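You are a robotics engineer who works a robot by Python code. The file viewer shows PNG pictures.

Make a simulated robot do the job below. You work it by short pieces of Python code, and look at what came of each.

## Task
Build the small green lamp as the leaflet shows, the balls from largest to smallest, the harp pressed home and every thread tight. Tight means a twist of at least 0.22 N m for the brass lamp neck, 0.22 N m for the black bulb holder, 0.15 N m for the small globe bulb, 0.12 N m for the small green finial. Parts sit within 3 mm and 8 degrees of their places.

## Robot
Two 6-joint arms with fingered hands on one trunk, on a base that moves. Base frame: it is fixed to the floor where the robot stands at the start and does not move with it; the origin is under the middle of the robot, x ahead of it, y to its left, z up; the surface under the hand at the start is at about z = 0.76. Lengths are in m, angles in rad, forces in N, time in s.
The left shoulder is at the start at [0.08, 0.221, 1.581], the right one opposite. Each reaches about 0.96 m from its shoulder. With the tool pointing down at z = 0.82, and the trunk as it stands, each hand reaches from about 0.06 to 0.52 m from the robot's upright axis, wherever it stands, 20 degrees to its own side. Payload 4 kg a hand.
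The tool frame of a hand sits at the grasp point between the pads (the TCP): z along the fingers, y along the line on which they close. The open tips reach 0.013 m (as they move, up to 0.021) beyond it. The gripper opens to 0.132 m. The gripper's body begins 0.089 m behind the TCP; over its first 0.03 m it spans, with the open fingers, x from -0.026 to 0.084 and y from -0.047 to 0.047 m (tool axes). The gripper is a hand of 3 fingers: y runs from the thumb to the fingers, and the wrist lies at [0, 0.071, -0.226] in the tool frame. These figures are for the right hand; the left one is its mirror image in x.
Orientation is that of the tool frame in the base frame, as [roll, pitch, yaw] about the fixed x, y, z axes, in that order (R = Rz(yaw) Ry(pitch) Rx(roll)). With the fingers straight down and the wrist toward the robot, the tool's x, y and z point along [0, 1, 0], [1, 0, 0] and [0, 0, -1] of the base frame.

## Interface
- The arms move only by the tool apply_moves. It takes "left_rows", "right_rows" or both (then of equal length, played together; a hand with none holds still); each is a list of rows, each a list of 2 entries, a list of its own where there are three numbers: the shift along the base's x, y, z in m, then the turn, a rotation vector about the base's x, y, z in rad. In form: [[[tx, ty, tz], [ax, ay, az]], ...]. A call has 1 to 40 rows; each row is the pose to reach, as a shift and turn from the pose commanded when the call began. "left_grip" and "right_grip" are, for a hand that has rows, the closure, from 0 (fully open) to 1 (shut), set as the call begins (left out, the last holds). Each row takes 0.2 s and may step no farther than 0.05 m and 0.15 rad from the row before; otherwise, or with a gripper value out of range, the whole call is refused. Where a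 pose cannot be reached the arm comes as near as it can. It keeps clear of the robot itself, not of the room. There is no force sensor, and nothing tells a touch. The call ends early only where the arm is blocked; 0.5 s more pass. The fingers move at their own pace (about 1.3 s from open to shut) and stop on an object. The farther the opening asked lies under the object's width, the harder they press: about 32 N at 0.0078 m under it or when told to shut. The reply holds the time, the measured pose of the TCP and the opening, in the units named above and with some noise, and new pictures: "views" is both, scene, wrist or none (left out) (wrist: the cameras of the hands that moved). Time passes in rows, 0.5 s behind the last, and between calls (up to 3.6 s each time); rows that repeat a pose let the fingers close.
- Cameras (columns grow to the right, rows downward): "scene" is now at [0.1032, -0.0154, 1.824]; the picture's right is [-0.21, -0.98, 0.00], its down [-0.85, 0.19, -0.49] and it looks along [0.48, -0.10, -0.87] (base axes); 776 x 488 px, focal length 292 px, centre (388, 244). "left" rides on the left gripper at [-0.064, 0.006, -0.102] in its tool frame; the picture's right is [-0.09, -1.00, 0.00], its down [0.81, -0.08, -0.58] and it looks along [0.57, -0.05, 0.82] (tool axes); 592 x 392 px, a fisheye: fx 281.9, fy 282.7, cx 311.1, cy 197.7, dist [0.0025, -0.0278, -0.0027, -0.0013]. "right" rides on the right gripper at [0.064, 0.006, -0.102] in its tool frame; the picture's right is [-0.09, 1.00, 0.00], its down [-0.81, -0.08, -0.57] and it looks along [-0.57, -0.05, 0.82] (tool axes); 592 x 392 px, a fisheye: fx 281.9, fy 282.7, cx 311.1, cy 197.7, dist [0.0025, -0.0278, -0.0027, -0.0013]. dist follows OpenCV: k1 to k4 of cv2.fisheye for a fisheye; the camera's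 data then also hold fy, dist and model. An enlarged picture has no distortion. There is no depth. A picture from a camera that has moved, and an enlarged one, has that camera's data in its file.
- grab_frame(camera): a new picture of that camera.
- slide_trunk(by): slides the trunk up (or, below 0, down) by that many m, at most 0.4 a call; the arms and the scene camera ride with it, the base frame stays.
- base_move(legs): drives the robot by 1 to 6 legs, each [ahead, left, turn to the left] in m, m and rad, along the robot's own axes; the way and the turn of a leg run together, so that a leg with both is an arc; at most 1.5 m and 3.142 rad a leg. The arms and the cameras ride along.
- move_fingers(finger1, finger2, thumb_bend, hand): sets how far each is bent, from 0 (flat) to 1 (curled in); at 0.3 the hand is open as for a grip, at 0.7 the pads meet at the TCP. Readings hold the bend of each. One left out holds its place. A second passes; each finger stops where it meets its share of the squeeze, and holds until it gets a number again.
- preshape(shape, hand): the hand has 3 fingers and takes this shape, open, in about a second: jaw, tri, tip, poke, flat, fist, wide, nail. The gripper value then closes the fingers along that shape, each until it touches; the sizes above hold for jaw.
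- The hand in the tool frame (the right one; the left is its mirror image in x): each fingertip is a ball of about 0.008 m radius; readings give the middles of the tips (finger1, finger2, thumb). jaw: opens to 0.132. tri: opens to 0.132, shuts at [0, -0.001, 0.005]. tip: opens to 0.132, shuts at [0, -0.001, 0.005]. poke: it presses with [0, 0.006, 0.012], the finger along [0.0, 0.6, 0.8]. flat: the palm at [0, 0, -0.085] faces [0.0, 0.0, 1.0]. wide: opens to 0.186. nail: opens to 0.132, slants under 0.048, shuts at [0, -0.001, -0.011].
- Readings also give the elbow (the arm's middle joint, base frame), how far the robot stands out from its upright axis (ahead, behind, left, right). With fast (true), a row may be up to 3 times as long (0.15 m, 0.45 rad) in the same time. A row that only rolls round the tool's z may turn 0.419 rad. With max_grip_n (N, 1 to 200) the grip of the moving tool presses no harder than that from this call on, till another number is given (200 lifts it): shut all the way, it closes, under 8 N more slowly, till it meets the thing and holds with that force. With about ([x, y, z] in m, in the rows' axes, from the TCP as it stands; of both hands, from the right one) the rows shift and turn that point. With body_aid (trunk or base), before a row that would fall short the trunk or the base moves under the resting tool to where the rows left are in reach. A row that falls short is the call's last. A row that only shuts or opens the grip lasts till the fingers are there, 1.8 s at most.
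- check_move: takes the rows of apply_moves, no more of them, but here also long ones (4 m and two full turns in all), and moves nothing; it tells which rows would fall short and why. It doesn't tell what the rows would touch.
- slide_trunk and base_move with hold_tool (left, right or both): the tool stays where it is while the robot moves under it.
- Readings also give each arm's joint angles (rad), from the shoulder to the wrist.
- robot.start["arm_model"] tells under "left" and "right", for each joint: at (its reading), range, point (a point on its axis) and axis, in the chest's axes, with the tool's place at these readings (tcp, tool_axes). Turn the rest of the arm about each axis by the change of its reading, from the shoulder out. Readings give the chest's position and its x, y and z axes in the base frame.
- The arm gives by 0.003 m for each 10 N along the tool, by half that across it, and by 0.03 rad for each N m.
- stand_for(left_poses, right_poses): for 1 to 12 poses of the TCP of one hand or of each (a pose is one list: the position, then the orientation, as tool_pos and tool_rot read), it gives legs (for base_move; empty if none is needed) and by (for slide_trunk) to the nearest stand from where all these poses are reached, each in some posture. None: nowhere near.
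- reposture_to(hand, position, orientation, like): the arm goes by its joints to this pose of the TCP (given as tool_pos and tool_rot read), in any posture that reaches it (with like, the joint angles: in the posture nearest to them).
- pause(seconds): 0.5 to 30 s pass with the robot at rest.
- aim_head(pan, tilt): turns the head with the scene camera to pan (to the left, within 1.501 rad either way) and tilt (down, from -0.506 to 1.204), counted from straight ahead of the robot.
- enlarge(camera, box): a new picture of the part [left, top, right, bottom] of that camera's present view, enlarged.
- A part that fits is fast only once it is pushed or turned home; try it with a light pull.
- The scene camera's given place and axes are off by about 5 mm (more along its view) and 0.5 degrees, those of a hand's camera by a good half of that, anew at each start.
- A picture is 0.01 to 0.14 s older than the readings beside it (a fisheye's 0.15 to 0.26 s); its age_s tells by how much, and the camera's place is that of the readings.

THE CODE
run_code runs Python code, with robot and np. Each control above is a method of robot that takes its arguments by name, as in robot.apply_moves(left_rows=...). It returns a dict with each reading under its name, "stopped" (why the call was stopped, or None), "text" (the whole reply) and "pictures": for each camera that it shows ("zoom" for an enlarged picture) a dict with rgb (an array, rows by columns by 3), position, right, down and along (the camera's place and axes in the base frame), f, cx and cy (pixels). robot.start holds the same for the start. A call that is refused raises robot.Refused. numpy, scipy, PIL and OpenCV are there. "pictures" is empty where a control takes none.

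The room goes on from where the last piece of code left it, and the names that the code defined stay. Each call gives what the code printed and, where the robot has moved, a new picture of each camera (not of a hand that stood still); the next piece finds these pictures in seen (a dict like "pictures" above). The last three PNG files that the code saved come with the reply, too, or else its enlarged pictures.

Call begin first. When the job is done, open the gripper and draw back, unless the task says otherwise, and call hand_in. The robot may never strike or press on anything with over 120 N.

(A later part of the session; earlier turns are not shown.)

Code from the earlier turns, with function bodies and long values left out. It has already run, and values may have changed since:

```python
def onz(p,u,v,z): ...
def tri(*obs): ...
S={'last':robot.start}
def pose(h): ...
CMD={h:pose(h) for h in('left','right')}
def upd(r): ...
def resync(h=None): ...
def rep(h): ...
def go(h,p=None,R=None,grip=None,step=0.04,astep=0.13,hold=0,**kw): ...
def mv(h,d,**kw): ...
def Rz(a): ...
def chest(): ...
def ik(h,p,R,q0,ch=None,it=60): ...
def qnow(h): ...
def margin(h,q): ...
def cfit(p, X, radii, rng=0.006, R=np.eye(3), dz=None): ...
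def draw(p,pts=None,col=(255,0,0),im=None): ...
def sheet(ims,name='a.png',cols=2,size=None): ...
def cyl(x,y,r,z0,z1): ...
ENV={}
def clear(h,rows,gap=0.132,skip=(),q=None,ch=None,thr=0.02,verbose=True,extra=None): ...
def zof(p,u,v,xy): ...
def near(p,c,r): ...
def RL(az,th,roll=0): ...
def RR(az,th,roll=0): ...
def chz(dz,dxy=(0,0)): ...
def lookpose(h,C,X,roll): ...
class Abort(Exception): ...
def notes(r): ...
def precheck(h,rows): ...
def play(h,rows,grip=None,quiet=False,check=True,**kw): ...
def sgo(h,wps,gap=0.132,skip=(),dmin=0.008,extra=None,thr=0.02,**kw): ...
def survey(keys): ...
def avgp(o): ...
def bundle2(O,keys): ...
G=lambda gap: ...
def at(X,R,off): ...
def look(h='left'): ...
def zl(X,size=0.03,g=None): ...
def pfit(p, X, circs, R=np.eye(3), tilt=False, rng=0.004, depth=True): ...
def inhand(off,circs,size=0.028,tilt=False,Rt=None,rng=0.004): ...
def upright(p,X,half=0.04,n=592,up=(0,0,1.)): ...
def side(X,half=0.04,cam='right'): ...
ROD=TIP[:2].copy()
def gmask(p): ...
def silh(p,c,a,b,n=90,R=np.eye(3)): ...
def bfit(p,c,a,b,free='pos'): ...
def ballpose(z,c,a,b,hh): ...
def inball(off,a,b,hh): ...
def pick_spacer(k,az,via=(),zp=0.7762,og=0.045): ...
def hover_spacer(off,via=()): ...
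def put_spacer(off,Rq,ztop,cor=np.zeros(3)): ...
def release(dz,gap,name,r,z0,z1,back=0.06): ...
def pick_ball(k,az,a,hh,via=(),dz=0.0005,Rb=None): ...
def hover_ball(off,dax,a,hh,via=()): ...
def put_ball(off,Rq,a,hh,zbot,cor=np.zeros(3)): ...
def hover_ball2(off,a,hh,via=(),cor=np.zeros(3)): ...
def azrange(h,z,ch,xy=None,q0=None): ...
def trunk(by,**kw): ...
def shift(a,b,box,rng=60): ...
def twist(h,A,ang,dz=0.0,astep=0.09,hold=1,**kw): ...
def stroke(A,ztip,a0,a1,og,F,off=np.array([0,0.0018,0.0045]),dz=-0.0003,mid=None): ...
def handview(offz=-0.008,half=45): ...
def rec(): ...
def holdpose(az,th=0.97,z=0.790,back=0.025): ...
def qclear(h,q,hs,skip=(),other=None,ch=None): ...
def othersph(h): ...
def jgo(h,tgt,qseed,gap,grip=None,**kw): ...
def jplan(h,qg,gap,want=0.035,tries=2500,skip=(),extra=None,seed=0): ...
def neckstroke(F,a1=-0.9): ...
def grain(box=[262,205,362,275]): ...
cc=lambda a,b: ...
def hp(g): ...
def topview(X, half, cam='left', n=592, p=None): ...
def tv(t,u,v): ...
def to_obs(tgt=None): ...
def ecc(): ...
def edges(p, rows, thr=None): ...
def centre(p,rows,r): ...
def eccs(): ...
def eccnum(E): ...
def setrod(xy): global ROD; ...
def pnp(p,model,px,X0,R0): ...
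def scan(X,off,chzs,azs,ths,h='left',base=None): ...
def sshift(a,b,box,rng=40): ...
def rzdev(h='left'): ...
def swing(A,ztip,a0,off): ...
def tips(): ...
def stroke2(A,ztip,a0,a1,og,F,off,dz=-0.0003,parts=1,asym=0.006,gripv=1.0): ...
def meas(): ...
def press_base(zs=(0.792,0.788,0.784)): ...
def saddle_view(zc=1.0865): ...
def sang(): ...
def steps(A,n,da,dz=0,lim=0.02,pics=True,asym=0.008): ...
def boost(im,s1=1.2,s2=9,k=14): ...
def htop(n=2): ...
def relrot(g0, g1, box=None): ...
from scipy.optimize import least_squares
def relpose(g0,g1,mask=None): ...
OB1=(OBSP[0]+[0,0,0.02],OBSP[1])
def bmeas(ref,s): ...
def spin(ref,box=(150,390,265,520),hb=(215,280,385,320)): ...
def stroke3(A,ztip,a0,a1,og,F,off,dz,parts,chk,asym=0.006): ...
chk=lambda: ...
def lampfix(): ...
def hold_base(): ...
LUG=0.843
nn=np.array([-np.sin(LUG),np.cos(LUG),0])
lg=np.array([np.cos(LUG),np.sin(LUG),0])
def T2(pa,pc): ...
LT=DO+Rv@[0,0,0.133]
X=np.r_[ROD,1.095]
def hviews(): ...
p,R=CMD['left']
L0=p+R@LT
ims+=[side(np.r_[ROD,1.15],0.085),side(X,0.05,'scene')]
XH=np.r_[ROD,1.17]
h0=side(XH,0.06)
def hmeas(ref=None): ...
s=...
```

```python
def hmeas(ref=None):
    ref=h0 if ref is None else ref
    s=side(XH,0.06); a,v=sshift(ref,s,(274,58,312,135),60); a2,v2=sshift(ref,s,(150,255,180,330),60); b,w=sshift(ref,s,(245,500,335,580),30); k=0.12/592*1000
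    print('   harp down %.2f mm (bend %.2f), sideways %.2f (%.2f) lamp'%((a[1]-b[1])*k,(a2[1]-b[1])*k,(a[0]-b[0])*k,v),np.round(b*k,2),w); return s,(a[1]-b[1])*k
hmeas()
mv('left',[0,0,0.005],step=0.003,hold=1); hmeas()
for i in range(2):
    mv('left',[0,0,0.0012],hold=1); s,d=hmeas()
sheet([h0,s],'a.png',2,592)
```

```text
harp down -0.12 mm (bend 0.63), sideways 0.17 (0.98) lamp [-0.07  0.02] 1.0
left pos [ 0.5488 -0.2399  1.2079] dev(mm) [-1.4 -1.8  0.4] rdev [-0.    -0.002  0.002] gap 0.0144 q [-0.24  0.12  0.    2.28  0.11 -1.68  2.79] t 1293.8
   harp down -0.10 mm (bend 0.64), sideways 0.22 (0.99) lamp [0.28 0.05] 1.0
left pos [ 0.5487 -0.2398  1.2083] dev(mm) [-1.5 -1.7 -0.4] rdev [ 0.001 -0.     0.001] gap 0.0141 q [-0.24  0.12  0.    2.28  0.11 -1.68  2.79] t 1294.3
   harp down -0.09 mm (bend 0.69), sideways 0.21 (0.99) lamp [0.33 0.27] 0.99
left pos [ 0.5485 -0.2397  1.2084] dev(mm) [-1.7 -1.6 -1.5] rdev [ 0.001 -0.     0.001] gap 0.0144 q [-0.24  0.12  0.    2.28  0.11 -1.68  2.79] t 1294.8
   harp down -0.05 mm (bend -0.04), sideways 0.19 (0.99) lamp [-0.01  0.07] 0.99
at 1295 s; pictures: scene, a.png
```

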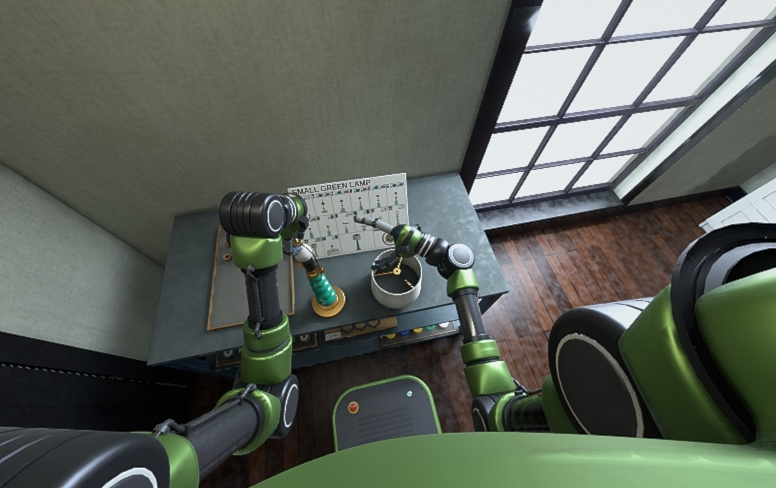

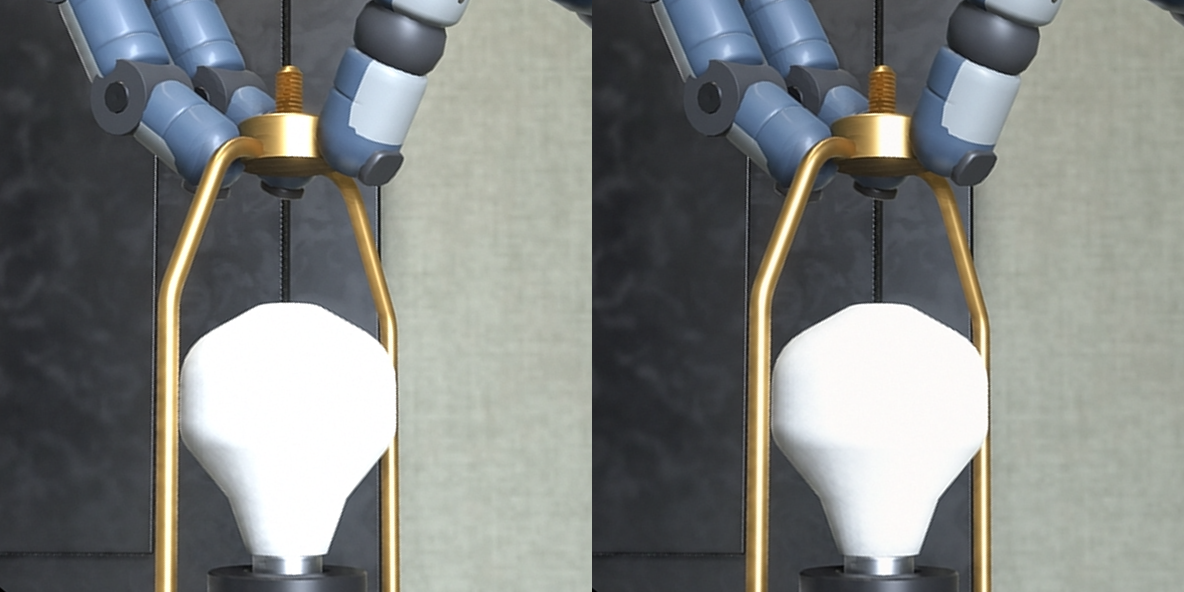

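```python
mv('left',[0,0,-0.0018],hold=1,quiet=True)
go('left',grip=0.0,hold=3,max_grip_n=200,check=False,quiet=True); hmeas()
z=zl(np.r_[ROD,1.21],0.03); u,sc,U=cfit(z,np.r_[0.550,-0.238,1.2085],[0.011]); print(onz(z,*u,1.2085),sc,S['tp'][0],CMD['left'][0])
p,R=CMD['left']; SX=(p+R@np.array([0,0.0003,0.0045]))[:2]; print(SX)
setrod([0.5505,-0.2388]); ENV['saddle']=('box',np.r_[ROD[:2],1.076],np.array([0.042,0.011,0.011]),Rz(LUG))
ENV['harpL']=('box',np.r_[ROD,1.125],np.array([0.038,0.003,0.05]),Rz(LUG)); ENV['harpM']=('box',np.r_[ROD,1.19],np.array([0.03,0.003,0.016]),Rz(LUG)); ENV['stJ']=cyl(*ROD,0.011,1.198,1.209); ENV['stK']=cyl(*ROD,0.003,1.209,1.222)
PALM=np.array([0,0,-0.085]); R0=RL(LUG,0)
sgo('left',[at(np.r_[SX,1.29],R0,PALM),at(np.r_[SX,1.236],R0,PALM)],gap=0.132,dmin=0.003,step=0.015,hold=1)
sheet([draw(z,U),side(np.r_[ROD,1.21],0.08),side(np.r_[ROD,1.21],0.08,'scene')],'a.png',2,700)
```

```text
harp down -0.18 mm (bend 0.00), sideways 0.31 (0.99) lamp [-0.1   0.13] 1.0
[ 0.5504 -0.2394  1.2085] 0.32157722387574794 [ 0.5489 -0.2381  1.2074] [ 0.5502 -0.2381  1.2081]
[ 0.5504 -0.2374]
end q [-0.14  0.08  0.    2.13  0.3  -1.57  2.76] margin 0.19 jump 0.1 close: {'stJ': (0.0172, 'thumb', 5), 'stK': (0.014, 'palm', 5)}
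left pos [ 0.5502 -0.238   1.1513] dev(mm) [-0.2 -0.6  0.3] rdev [0.    0.    0.003] gap 0.1319 q [-0.15  0.06  0.    2.16  0.3  -1.58  2.77] t 1299.5
at 1299 s; pictures: scene, left, a.png
```

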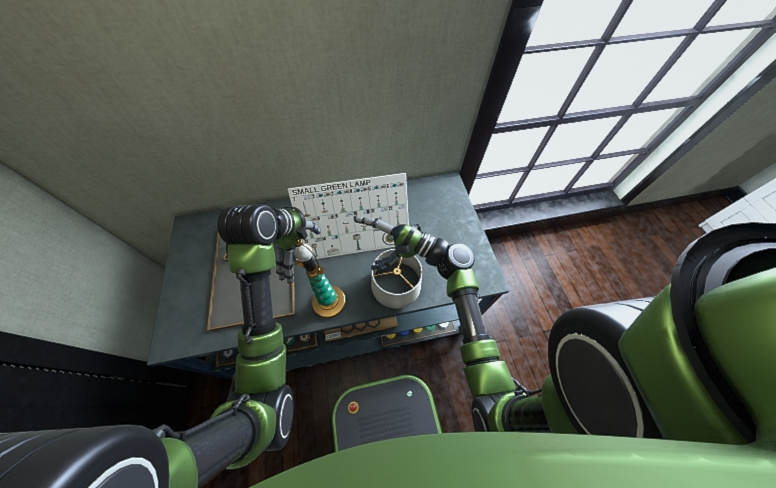

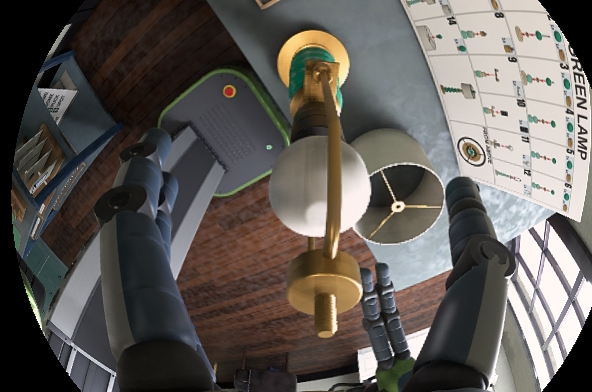

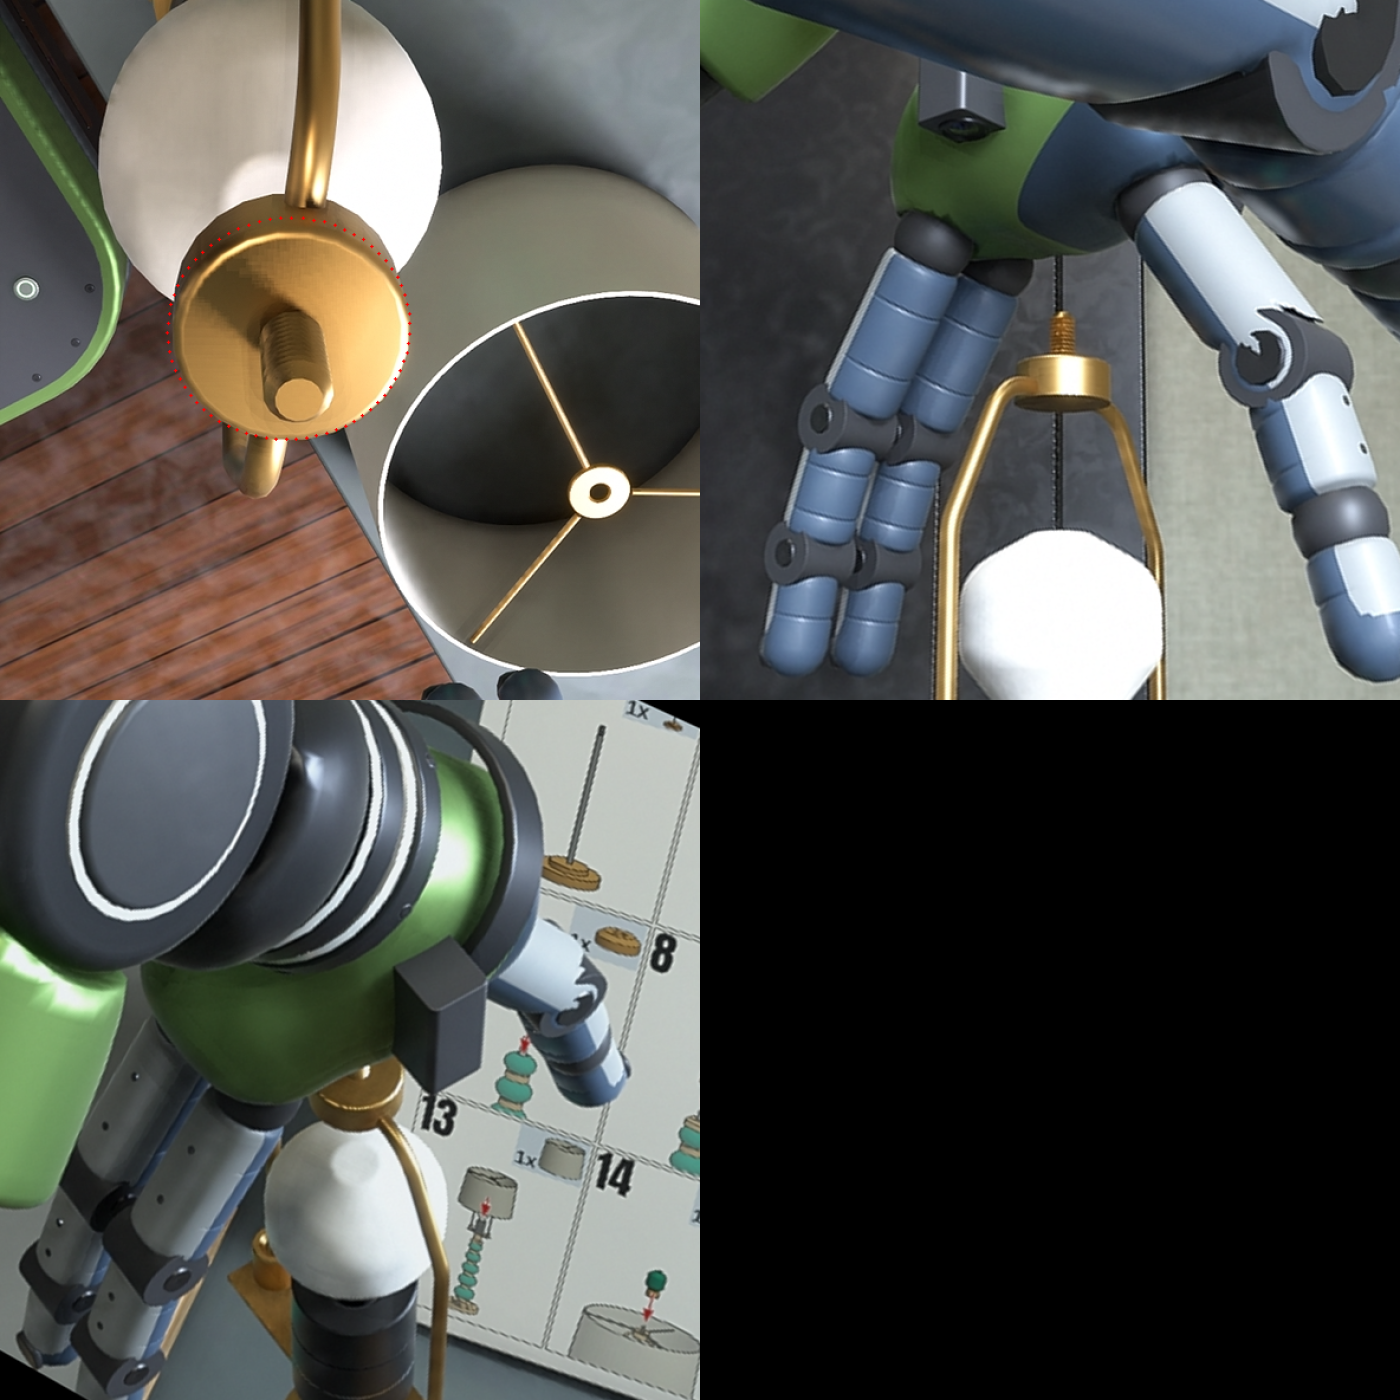

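```python
mv('left',[0,0,-0.010],step=0.005,hold=1); h1,_=hmeas(); g00=handview()
def hmeas2():
    s=side(XH,0.06); a,v=sshift(h1,s,(235,108,335,180),60); b,w=sshift(h1,s,(245,500,335,580),30); k=0.12/592*1000
    print('   harp down %.2f mm, sideways %.2f (%.2f) lamp'%((a[1]-b[1])*k,(a[0]-b[0])*k,v),np.round(b*k,2),w); return s,(a[1]-b[1])*k,b[0]*k
for i in range(11):
    mv('left',[0,0,-0.002],hold=0); s,d,lx=hmeas2(); dv=pose('left')[0]-CMD['left'][0]
    if dv[2]>0.011 or abs(lx)>2 or np.hypot(*dv[:2])>0.004: break
sheet([h1,s],'a.png',2,592)
```

```text
left pos [ 0.5497 -0.2383  1.1405] dev(mm) [-0.7 -0.9 -0.5] rdev [0.    0.    0.003] gap 0.1319 q [-0.15  0.05  0.    2.14  0.3  -1.55  2.76] t 1300.2
   harp down -0.26 mm (bend 0.30), sideways 0.20 (0.97) lamp [0.66 0.16] 1.0
left pos [ 0.5501 -0.2373  1.1385] dev(mm) [-0.3  0.1 -0.5] rdev [ 0.001 -0.     0.003] gap 0.1319 q [-0.15  0.04  0.    2.14  0.3  -1.54  2.76] t 1301.1
   harp down -0.03 mm, sideways 0.02 (0.99) lamp [0.04 0.14] 1.0
left pos [ 0.5494 -0.239   1.1371] dev(mm) [-1.  -1.6  0.1] rdev [ 0.001 -0.     0.003] gap 0.1319 q [-0.15  0.04  0.    2.13  0.3  -1.54  2.75] t 1301.6
   harp down 0.00 mm, sideways -0.03 (0.99) lamp [0.   0.08] 1.0
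left pos [ 0.5494 -0.238   1.1362] dev(mm) [-1.  -0.6  1.2] rdev [ 0.001 -0.     0.003] gap 0.1319 q [-0.15  0.04  0.    2.13  0.3  -1.53  2.75] t 1302.3
   harp down -0.01 mm, sideways 0.00 (0.99) lamp [0.01 0.1 ] 0.99
left pos [ 0.5495 -0.2376  1.1335] dev(mm) [-0.9 -0.2  0.5] rdev [0.    0.    0.003] gap 0.1319 q [-0.15  0.04  0.    2.13  0.3  -1.52  2.75] t 1302.8
   harp down 0.01 mm, sideways -0.02 (0.99) lamp [-0.01  0.06] 1.0
left pos [ 0.5491 -0.2386  1.132 ] dev(mm) [-1.3 -1.2  1. ] rdev [0.    0.    0.003] gap 0.1319 q [-0.15  0.04  0.    2.12  0.3  -1.52  2.75] t 1303.4
   harp down 0.00 mm, sideways 0.01 (0.99) lamp [0.12 0.04] 1.0
left pos [ 0.5499 -0.2379  1.1295] dev(mm) [-0.5 -0.5  0.5] rdev [ 0.001 -0.     0.003] gap 0.1319 q [-0.15  0.03  0.    2.12  0.3  -1.51  2.75] t 1304.3
   harp down -0.01 mm, sideways -0.01 (0.99) lamp [0.13 0.05] 1.0
left pos [ 0.5487 -0.2394  1.1278] dev(mm) [-1.7 -2.   0.8] rdev [ 0.    -0.001  0.003] gap 0.1319 q [-0.15  0.03  0.    2.12  0.3  -1.51  2.75] t 1304.8
   harp down -0.00 mm, sideways -0.06 (0.99) lamp [-0.05  0.01] 1.0
left pos [ 0.5492 -0.2392  1.1275] dev(mm) [-1.2 -1.8  2.5] rdev [ 0.001 -0.003  0.005] gap 0.1319 q [-0.15  0.03  0.    2.12  0.3  -1.5   2.74] t 1305.3
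   harp down -0.01 mm, sideways -0.04 (0.99) lamp [-0.    0.01] 1.0
left pos [ 0.5506 -0.2385  1.1273] dev(mm) [ 0.2 -1.1  4.3] rdev [-0.001 -0.008  0.004] gap 0.1319 q [-0.15  0.03  0.    2.11  0.3  -1.5   2.74] t 1305.8
   harp down -0.06 mm, sideways 0.03 (0.99) lamp [ 0.35 -0.59] 1.0
left pos [ 0.5506 -0.2383  1.1271] dev(mm) [ 0.2 -0.9  6.1] rdev [-0.003 -0.009  0.004] gap 0.1319 q [-0.15  0.03  0.    2.11  0.3  -1.5   2.74] t 1306.4
   harp down -0.13 mm, sideways 0.02 (0.98) lamp [ 0.33 -0.53] 1.0
left pos [ 0.5506 -0.2383  1.1269] dev(mm) [ 0.2 -0.9  7.9] rdev [-0.004 -0.012  0.004] gap 0.1319 q [-0.15  0.03  0.    2.11  0.3  -1.49  2.74] t 1307.0
   harp down -0.08 mm, sideways -0.02 (0.98) lamp [-0.49 -0.14] 1.0
at 1307 s; pictures: scene, left, a.png
```

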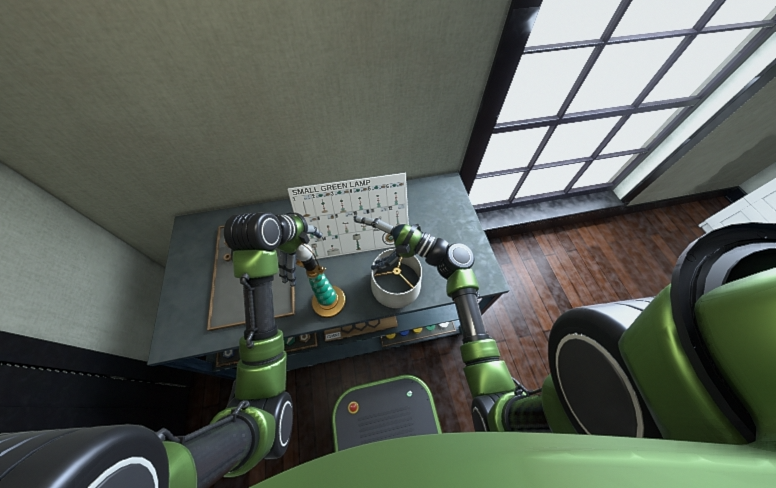

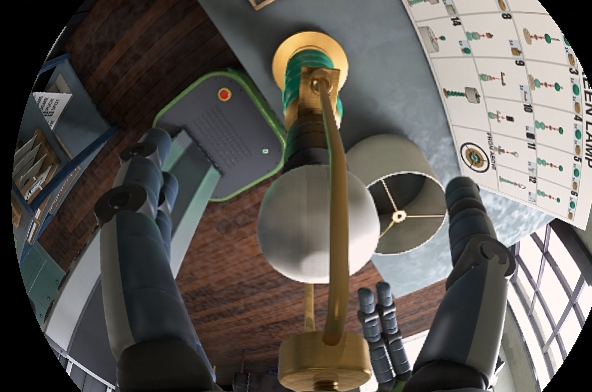

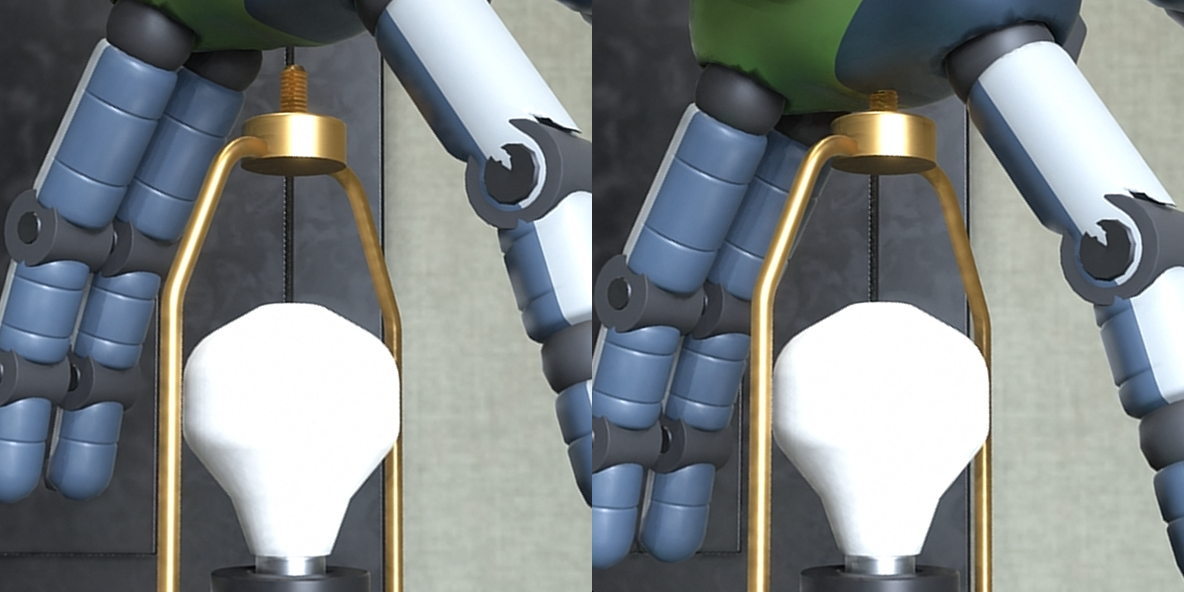

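```python
for i in range(3):
    mv('left',[0,0,-0.002],hold=1); s,d,lx=hmeas2(); dv=pose('left')[0]-CMD['left'][0]
    if dv[2]>0.0135 or abs(lx)>2 or np.hypot(*dv[:2])>0.004: break
mv('left',[0,0,0.02],step=0.005,hold=1); s2,_,_=hmeas2()
s3=side(np.r_[ROD,1.14],0.09)
sheet([s,s3],'a.png',2,700)
```

```text
left pos [ 0.5503 -0.2387  1.1268] dev(mm) [-0.1 -1.3  9.8] rdev [-0.007 -0.012  0.004] gap 0.1319 q [-0.15  0.03  0.    2.11  0.3  -1.49  2.74] t 1307.4
   harp down -0.03 mm, sideways -0.02 (0.98) lamp [-0.39 -0.13] 1.0
left pos [ 0.5509 -0.2389  1.1279] dev(mm) [ 0.5 -1.5 12.9] rdev [-0.007 -0.013  0.005] gap 0.1319 q [-0.14  0.03  0.    2.11  0.3  -1.49  2.74] t 1307.9
   harp down -0.29 mm, sideways 0.02 (0.99) lamp [-0.74 -0.33] 1.0
left pos [ 0.5507 -0.2393  1.1277] dev(mm) [ 0.3 -1.9 14.7] rdev [-0.009 -0.014  0.005] gap 0.1319 q [-0.14  0.03  0.    2.11  0.3  -1.48  2.74] t 1308.4
   harp down -0.22 mm, sideways 0.02 (0.99) lamp [-0.65 -0.21] 1.0
left pos [ 0.5496 -0.2387  1.1312] dev(mm) [-0.8 -1.3 -1.8] rdev [ 0.001 -0.     0.004] gap 0.1319 q [-0.15  0.04  0.    2.13  0.3  -1.52  2.75] t 1309.8
   harp down -0.16 mm, sideways -0.06 (0.99) lamp [-1.01 -0.4 ] 1.0
at 1310 s; pictures: scene, left, a.png
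```

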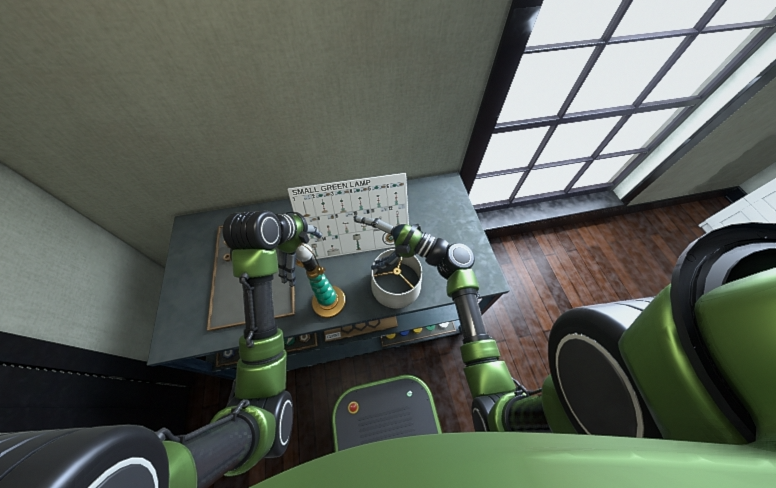

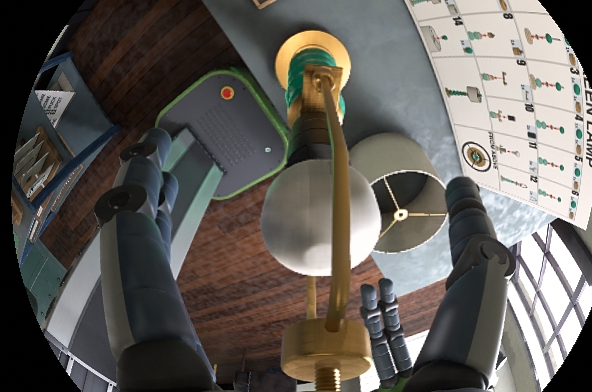

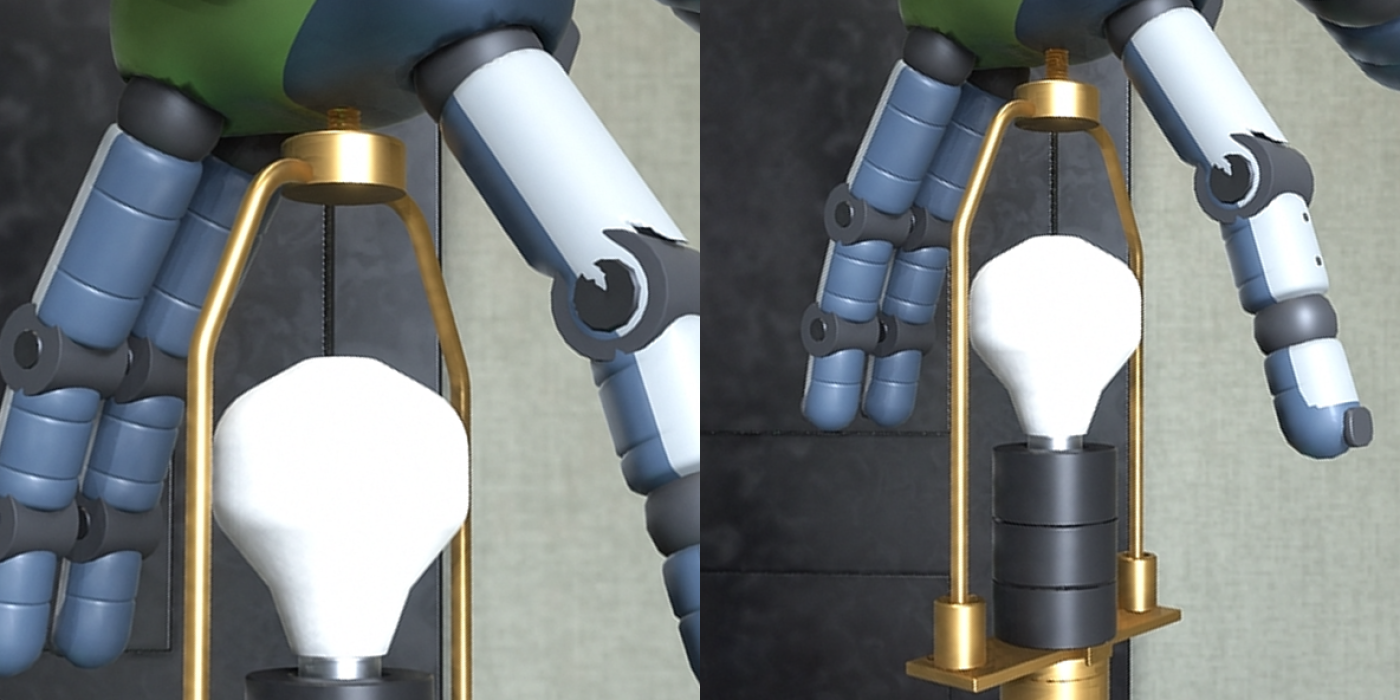

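```python
Dz=1.2035
sgo('left',[at(np.r_[SX,1.29],R0,PALM)],gap=0.132,dmin=-0.01,step=0.02,quiet=True)
go('left',*at(np.r_[SX,Dz],R0,np.array([0,0.001,0.0045])),grip=G(0.035),hold=3)
go('left',grip=1.0,hold=6,max_grip_n=3,check=False,quiet=True); print(tips())
s0_,_=hmeas(h1)
for i in range(4):
    mv('left',[0,0,0.0012],hold=1); s,d=hmeas(h1)
    if d<-1.2: break
go('left',grip=G(0.05),hold=3,max_grip_n=200,check=False); s2,_=hmeas(h1)
sheet([s0_,s,s2],'a.png',3,460)
```

```text
end q [-0.14  0.17  0.    2.21  0.31 -1.73  2.81] margin 0.19 jump 0.05 close: {'stJ': (0.0154, 'thumb', 0), 'stK': (0.0104, 'palm', 0)}
left pos [ 0.5491 -0.239   1.2066] dev(mm) [-2.1 -1.  -1.4] rdev [ 0.001 -0.     0.004] gap 0.0517 q [-0.15  0.16  0.    2.23  0.3  -1.74  2.82] t 1312.5
[[-0.0123  0.0106  0.0058]
 [ 0.0118  0.0129  0.0057]
 [ 0.0003 -0.02    0.0038]]
   harp down -0.14 mm (bend -0.02), sideways 0.01 (0.98) lamp [-0.63 -0.23] 1.0
left pos [ 0.549  -0.2386  1.2069] dev(mm) [-2.2 -0.6 -2.3] rdev [0.001 0.003 0.004] gap 0.0132 q [-0.15  0.16  0.    2.23  0.3  -1.74  2.82] t 1315.6
   harp down 0.25 mm (bend 0.58), sideways -0.02 (0.98) lamp [0.15 0.36] 1.0
left pos [ 0.5506 -0.2394  1.2079] dev(mm) [-0.6 -1.4 -2.5] rdev [-0.     0.001  0.004] gap 0.0131 q [-0.15  0.16  0.    2.24  0.3  -1.74  2.82] t 1316.2
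   harp down 0.30 mm (bend 0.07), sideways 0.06 (0.98) lamp [0.22 0.27] 1.0
left pos [ 0.5496 -0.2378  1.2098] dev(mm) [-1.6  0.2 -1.8] rdev [-0.     0.001  0.004] gap 0.0136 q [-0.15  0.16  0.    2.24  0.3  -1.75  2.82] t 1316.7
   harp down 0.26 mm (bend 0.53), sideways 0.07 (0.98) lamp [0.1  0.38] 1.0
left pos [ 0.5496 -0.2378  1.21  ] dev(mm) [-1.6  0.2 -2.8] rdev [ 0.001 -0.     0.004] gap 0.0136 q [-0.15  0.16  0.    2.24  0.3  -1.75  2.82] t 1317.2
   harp down 0.32 mm (bend 0.77), sideways 0.08 (0.98) lamp [0.16 0.27] 0.99
left pos [ 0.5504 -0.2375  1.2098] dev(mm) [-0.8  0.5 -3. ] rdev [ 0.001 -0.     0.004] gap 0.0496 q [-0.15  0.17  0.    2.24  0.3  -1.75  2.82] t 1319.2
   harp down 0.33 mm (bend 0.33), sideways -0.06 (0.98) lamp [0.14 0.25] 1.0
at 1319 s; pictures: scene, left, a.png
```

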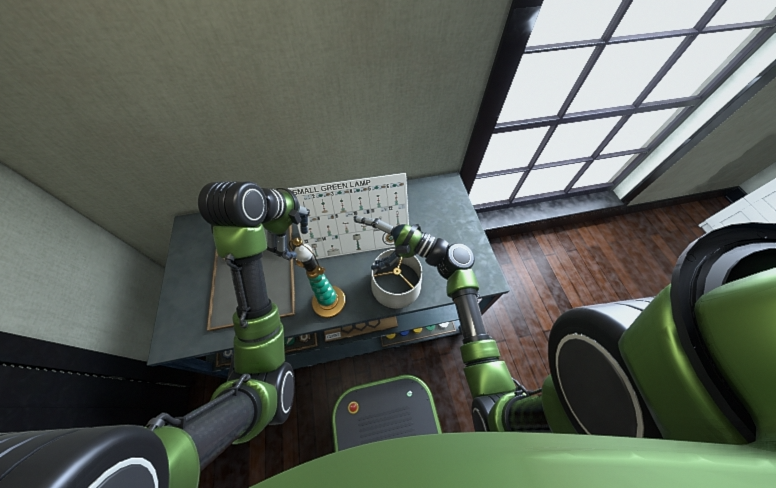

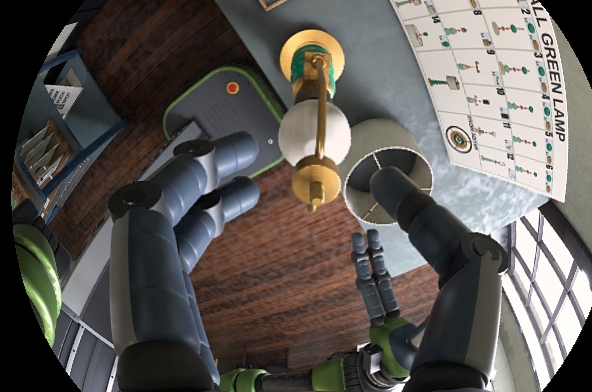

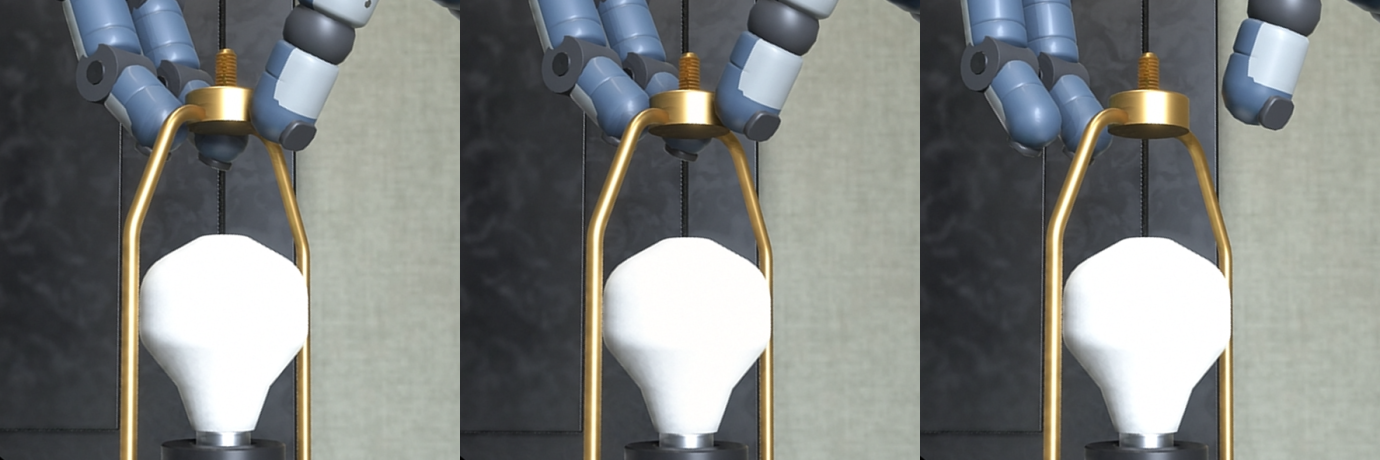

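```python
mv('left',[0,0,0.045],step=0.02,quiet=True)
cp,cR=chest()
OB2=(OB1[0]+[-0.08,-0.32,0.0],Rz(-0.15)@OB1[1])
sgo('right',[OB2],gap=0.132,hold=1)
WO=np.array([0,0,-0.013])
def scan2(X,off,azs,ths,ch=None):
    ch=chest() if ch is None else ch
    for th in ths:
        row=[]
        for az in azs:
            q,ok=ik('left',*at(X,RL(az,th),off),qnow('left'),ch); row.append('%5.2f'%margin('left',q) if ok else '  -  ')
        print('  th',th,' '.join(row))
azs=[-0.6,-0.3,0,0.3,0.6]
for X_ in ([0.538,-0.492,0.865],[0.538,-0.492,1.15],[0.545,-0.40,1.35],[0.55,-0.239,1.35],[0.55,-0.239,1.195]):
    print(X_); scan2(X_,WO,azs,[0,0.3,0.55,0.75])
print([azrange('left',z,chest(),q0=qnow('left')) for z in (1.23,1.25)])
sheet([side(np.array([0.538,-0.492,0.83]),0.13,'scene'),side(np.array([0.538,-0.492,0.83]),0.13)],'a.png',2,700)
```

```text
end q [ 0.97  0.06  0.    1.51  1.75 -1.69  1.98] margin 0.32 jump 0.05 close: {}
right pos [ 0.4623 -0.7366  1.1225] dev(mm) [ 0.6 -0.3  0.8] rdev [-0.002 -0.003  0.005] gap 0.1313 q [ 0.98  0.06  0.    1.53  1.76 -1.7   1.98] t 1322.9
[0.538, -0.492, 0.865]
  th 0   -     -    0.54  0.67  0.28
  th 0.3  0.67  0.78  0.83  0.53   -  
  th 0.55  0.82  0.89  0.87   -     -  
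  th 0.75  0.83  0.87  0.62   -     -  
[0.538, -0.492, 1.15]
  th 0  0.17  0.32  0.46  0.35  0.05
  th 0.3  0.34  0.50  0.63  0.40  0.08
  th 0.55  0.55  0.70  0.71  0.41  0.07
  th 0.75  0.68  0.65  0.69  0.39  0.05
[0.545, -0.4, 1.35]
  th 0   -     -     -     -    0.04
  th 0.3   -     -    0.02  0.07  0.10
  th 0.55  0.00  0.10  0.17  0.21  0.21
  th 0.75  0.16  0.21  0.22  0.29  0.34
[0.55, -0.239, 1.35]
  th 0   -     -     -     -     -  
  th 0.3   -     -     -     -     -  
  th 0.55   -     -    0.00  0.06  0.10
  th 0.75   -    0.06   -    0.00  0.07
[0.55, -0.239, 1.195]
  th 0   -     -    0.01  0.16  0.27
  th 0.3   -    0.05  0.22  0.32  0.31
  th 0.55  0.04  0.26  0.26  0.24  0.27
  th 0.75  0.18  0.27  0.22  0.22  0.28
[[None, None], [None, None]]
at 1323 s; pictures: scene, right, left, a.png
```

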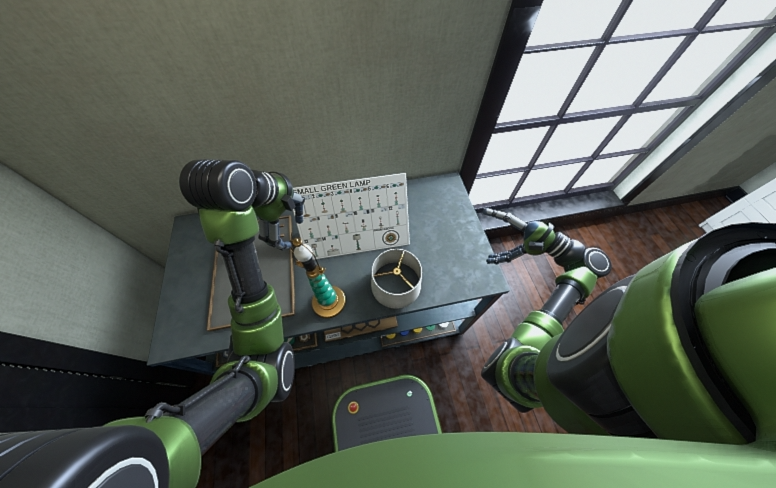

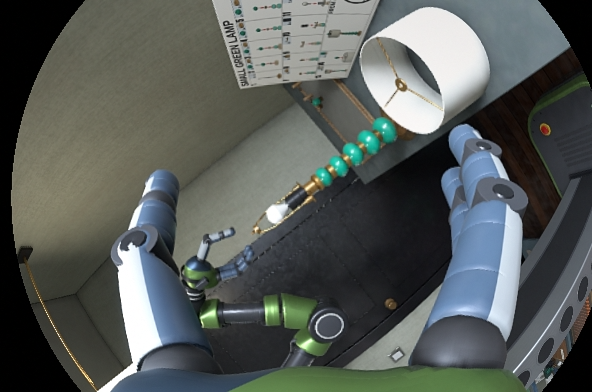

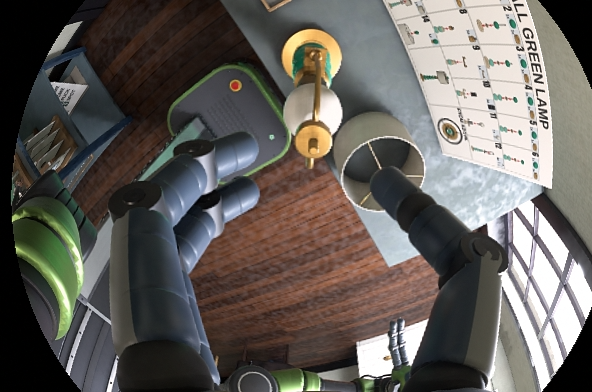

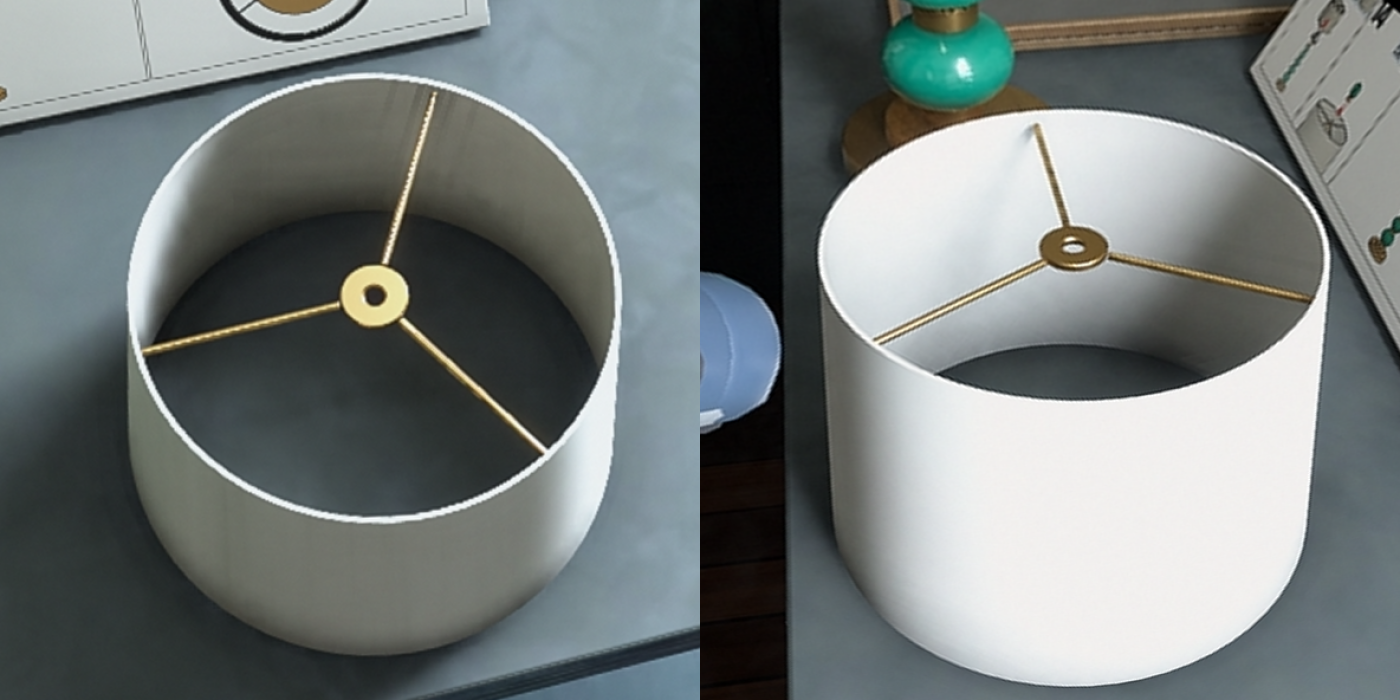

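```python
c=side(np.array([0.538,-0.492,0.83]),0.13,'scene'); a=side(np.array([0.538,-0.492,0.83]),0.13); k=592/700
Hb,e=tri((c,375*k,295*k),(a,374*k,247*k)); print(Hb,e)
def fitc(p,pts,xy=None,z=None):
    def f(x):
        P=np.array([onz(p,u*k,v*k,x[2] if z is None else z) for u,v in pts]); return np.linalg.norm(P[:,:2]-x[:2],axis=1)-x[3]
    return least_squares(f,[0.538,-0.49,0.88,0.085]).x
for z_ in (0.875,0.88,0.885,0.89):
    print(z_,np.round(fitc(c,[(128,295),(622,300),(375,73),(375,523),(200,464),(540,462),(200,140),(560,152)],z=z_),4),np.round(fitc(a,[(118,248),(630,250),(375,108),(375,402),(200,357),(560,350)],z=z_),4))
print('bottom',fitc(c,[(375,657),(129,440),(613,440),(200,585),(540,588)],z=0.764),fitc(a,[(375,687),(136,545),(606,550),(200,631),(560,620)],z=0.764))
for u,v in((436,92),(143,353),(548,454)):
    P=onz(c,u*k,v*k,Hb[2])-onz(c,375*k,295*k,Hb[2]); print('spoke',np.degrees(np.arctan2(P[1],P[0])),np.linalg.norm(P))
print('hub r',34*k/c['f']*np.linalg.norm(Hb-c['position']),'hole',12*k/c['f']*np.linalg.norm(Hb-c['position']))
```

```text
[ 0.5399 -0.5006  0.8794] [0.0046, 0.0046]
0.875 [ 0.5383 -0.5011  0.88    0.0882] [ 0.5489 -0.4829  0.88    0.0897]
0.88 [ 0.5362 -0.5002  0.88    0.0878] [ 0.5468 -0.4899  0.88    0.088 ]
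0.885 [ 0.5341 -0.4993  0.88    0.0873] [ 0.5448 -0.497   0.8795  0.0863]
0.89 [ 0.532  -0.4985 -0.2639  0.0868] [ 0.5427 -0.504   0.8757  0.0846]
bottom [ 0.5327 -0.4988  0.8808  0.0947] [ 0.5443 -0.5006  0.8971  0.0948]
spoke -36.65924253557567 0.08476087016399794
spoke 84.16373241370971 0.08490655787850084
spoke -156.4846320973145 0.0852015890840549
hub r 0.012119577215054515 hole 0.004277497840607477
at 1323 s; pictures: 2531_zoom.png, 2533_zoom.png
```

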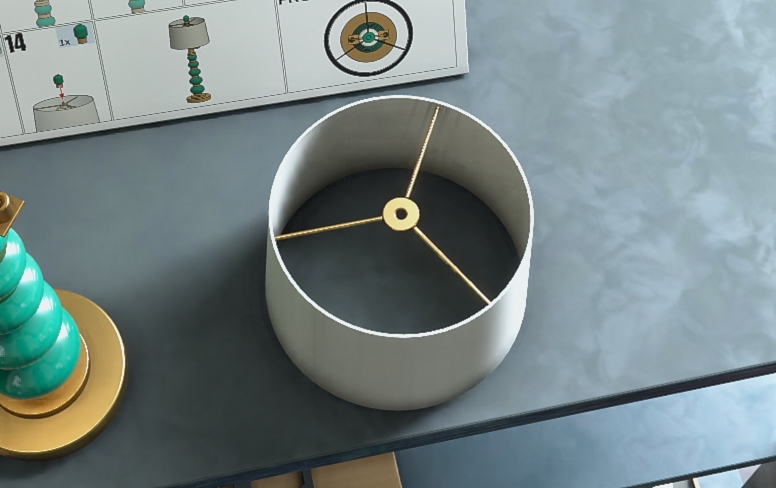

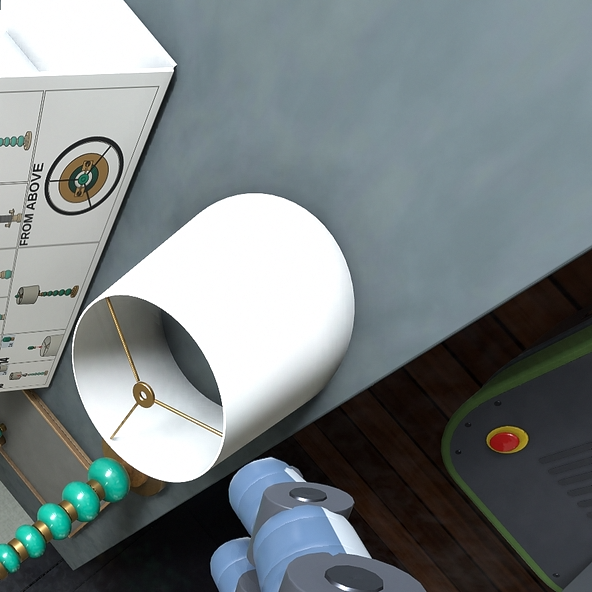

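```python
cp,cR=chest(); HO=np.array([0,0.0018,0.0045])
for az in (0.843,-0.204):
  print('az',az)
  for dx in (0,-0.08,-0.16,-0.24):
    for dy in (-0.16,-0.08,0,0.08,0.16,0.24,0.32):
        ch=(np.r_[cp[:2]+[dx,dy],1.583],cR); out=[]
        for X_,a_ in (([0.55,-0.239,1.21],az),([0.55,-0.239,1.355],az),([0.538,-0.497,0.885],-0.105)):
            q,ok=ik('left',*at(X_,RL(a_,0.05),HO),[-0.2,0.5,0,1.6,0.3,-1.6,2.3],ch); out.append(round(float(margin('left',q)),2) if ok else None)
        if out[1] is not None and out[0] is not None: print('  ',dx,dy,out)
```

```text
az 0.843
   -0.08 0 [0.26, 0.01, None]
   -0.08 0.08 [0.14, 0.08, None]
   -0.08 0.16 [0.03, 0.01, None]
   -0.16 -0.16 [0.36, 0.07, None]
   -0.16 -0.08 [0.41, 0.11, None]
   -0.16 0 [0.32, 0.16, None]
   -0.16 0.08 [0.21, 0.15, None]
   -0.16 0.16 [0.11, 0.07, None]
   -0.24 -0.16 [0.5, 0.24, None]
   -0.24 -0.08 [0.49, 0.28, None]
   -0.24 0 [0.39, 0.3, None]
   -0.24 0.08 [0.29, 0.22, None]
   -0.24 0.16 [0.19, 0.14, None]
   -0.24 0.24 [0.1, 0.07, None]
az -0.204
   0 0.32 [0.37, 0.12, None]
   -0.08 0.24 [0.3, 0.07, None]
   -0.08 0.32 [0.45, 0.22, None]
   -0.16 0.16 [0.26, 0.05, None]
   -0.16 0.24 [0.41, 0.19, None]
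   -0.16 0.32 [0.61, 0.37, None]
   -0.24 0.08 [0.3, 0.09, None]
   -0.24 0.16 [0.45, 0.23, None]
at 1323 s; pictures: none, as the robot has not moved
```

```python
mv('left',[0,0,0.01],quiet=True)
r=upd(robot.base_move(legs=[[-0.16,-0.016,0]],hold_tool='right')); resync(); print(r['stopped'],notes(r),r['robot x, y, heading'],r['chest position']); 
g=look(); CMD['left']=S['tp']; rep('left'); rep('right')
ENV['shade']=cyl(0.538,-0.497,0.095,0.76,0.888)
cp,cR=chest()
for cz in (1.45,1.4,1.35,1.3):
    ch=(np.r_[cp[:2],cz],cR); print(cz); clear('left',[at([0.538,-0.497,z],RL(-0.105,0),HO) for z in (1.0,0.95,0.885)],0.04,skip=['shade'],q=np.array([-0.5,0.5,0,1.2,0.5,-1.5,2.0]),ch=ch,thr=0.08)
```

```text
None [] [-0.1165, -0.3112, -0.098] [-0.1141, -0.3167, 1.5734]
left pos [ 0.387  -0.2396  1.2659] dev(mm) [-0.  -0.3 -0.7] rdev [-0.001  0.001  0.   ] gap 0.0496 q [-0.15  0.29  0.    2.29  0.32 -1.92  2.88] t 1327.5
right pos [ 0.459  -0.737   1.1233] dev(mm) [0. 0. 0.] rdev [0. 0. 0.] gap 0.1313 q [ 0.69  0.34  0.    1.16  1.77 -1.44  1.84] t 1327.5
1.45
IK FAIL row 2 [ 0.5378 -0.4988  0.8895] [-0.42  1.08  0.    0.03  0.79 -0.95  1.57]
1.4
end q [-0.42  0.89  0.    0.56  0.68 -1.21  1.82] margin 0.51 jump 0.36 close: {'harpL': (0.0761, 'arm', 2)}
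1.35
end q [-0.42  0.85  0.    0.79  0.65 -1.36  1.94] margin 0.41 jump 0.39 close: {'saddle': (0.0752, 'arm', 2), 'harpL': (0.0761, 'arm', 1)}
1.3
end q [-0.42  0.85  0.    0.92  0.63 -1.47  2.02] margin 0.33 jump 0.45 close: {'saddle': (0.0724, 'arm', 2), 'harpL': (0.0761, 'arm', 1)}
at 1328 s; pictures: scene, left
```

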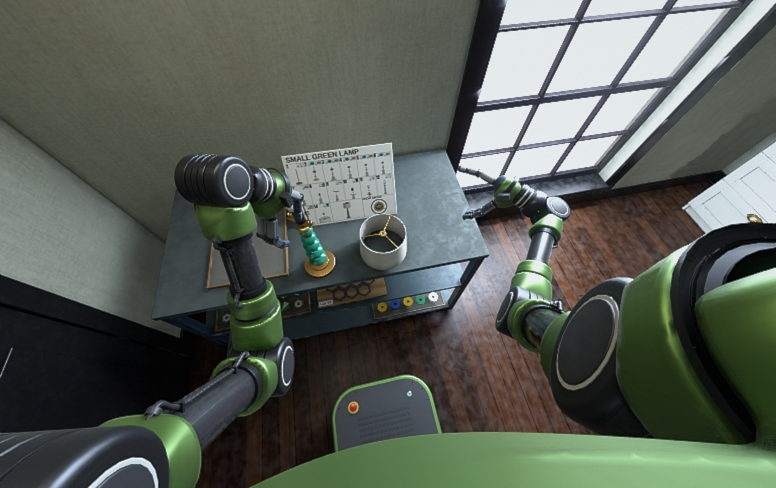

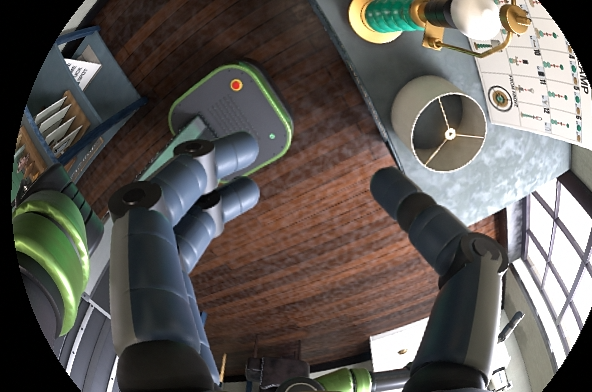

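```python
sgo('left',[(np.array([0.42,-0.40,1.24]),RL(0.3,0.2)),(np.array([0.525,-0.497,1.21]),RL(-0.105,0.5))],gap=0.05,thr=0.08)
cp,cR=chest(); p,R=CMD['left']
c_=clear('left',[(p-[0,0,0.22],R)],0.05,ch=(cp-[0,0,0.22],cR),thr=0.1)
assert c_['d']>0.04
trunk(-0.22,hold_tool='right')
SH=np.array([0.538,-0.497,0.886])
sgo('left',[at(SH+[-0.01,0,0.055],RL(-0.105,0.5),HO)],gap=0.05,hold=2)
z1=zl(SH,0.03); u1,sc,U=cfit(z1,SH,[0.012,0.004],rng=0.012); print(onz(z1,*u1,0.886),sc)
sheet([draw(z1,U),side(SH,0.06)],'a.png',2,700)
```

```text
end q [-0.51  0.54  0.    1.55  0.4  -1.35  1.96] margin 0.12 jump 0.06 close: {}
left pos [ 0.5248 -0.4951  1.2089] dev(mm) [-0.2  1.9 -1.1] rdev [ 0.001 -0.001 -0.002] gap 0.0496 q [-0.52  0.52  0.    1.58  0.4  -1.36  1.96] t 1330.7
end q [-0.51  0.54  0.    1.56  0.4  -1.35  1.96] margin 0.65 jump 0.02 close: {'shade': (0.0839, 'tip', 0)}
trunk [-0.1146, -0.3157, 1.3557] None []
end q [-0.51  0.5   0.    1.47  0.42 -1.24  1.91] margin 0.69 jump 0.05 close: {}
left pos [ 0.526  -0.4984  0.9431] dev(mm) [ 0.3  0.2 -1.8] rdev [-0.002  0.001  0.   ] gap 0.0496 q [-0.52  0.49  0.    1.49  0.42 -1.25  1.92] t 1335.5
[ 0.542  -0.5019  0.886 ] 0.3570050622723936
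at 1335 s; pictures: scene, left, a.png
```

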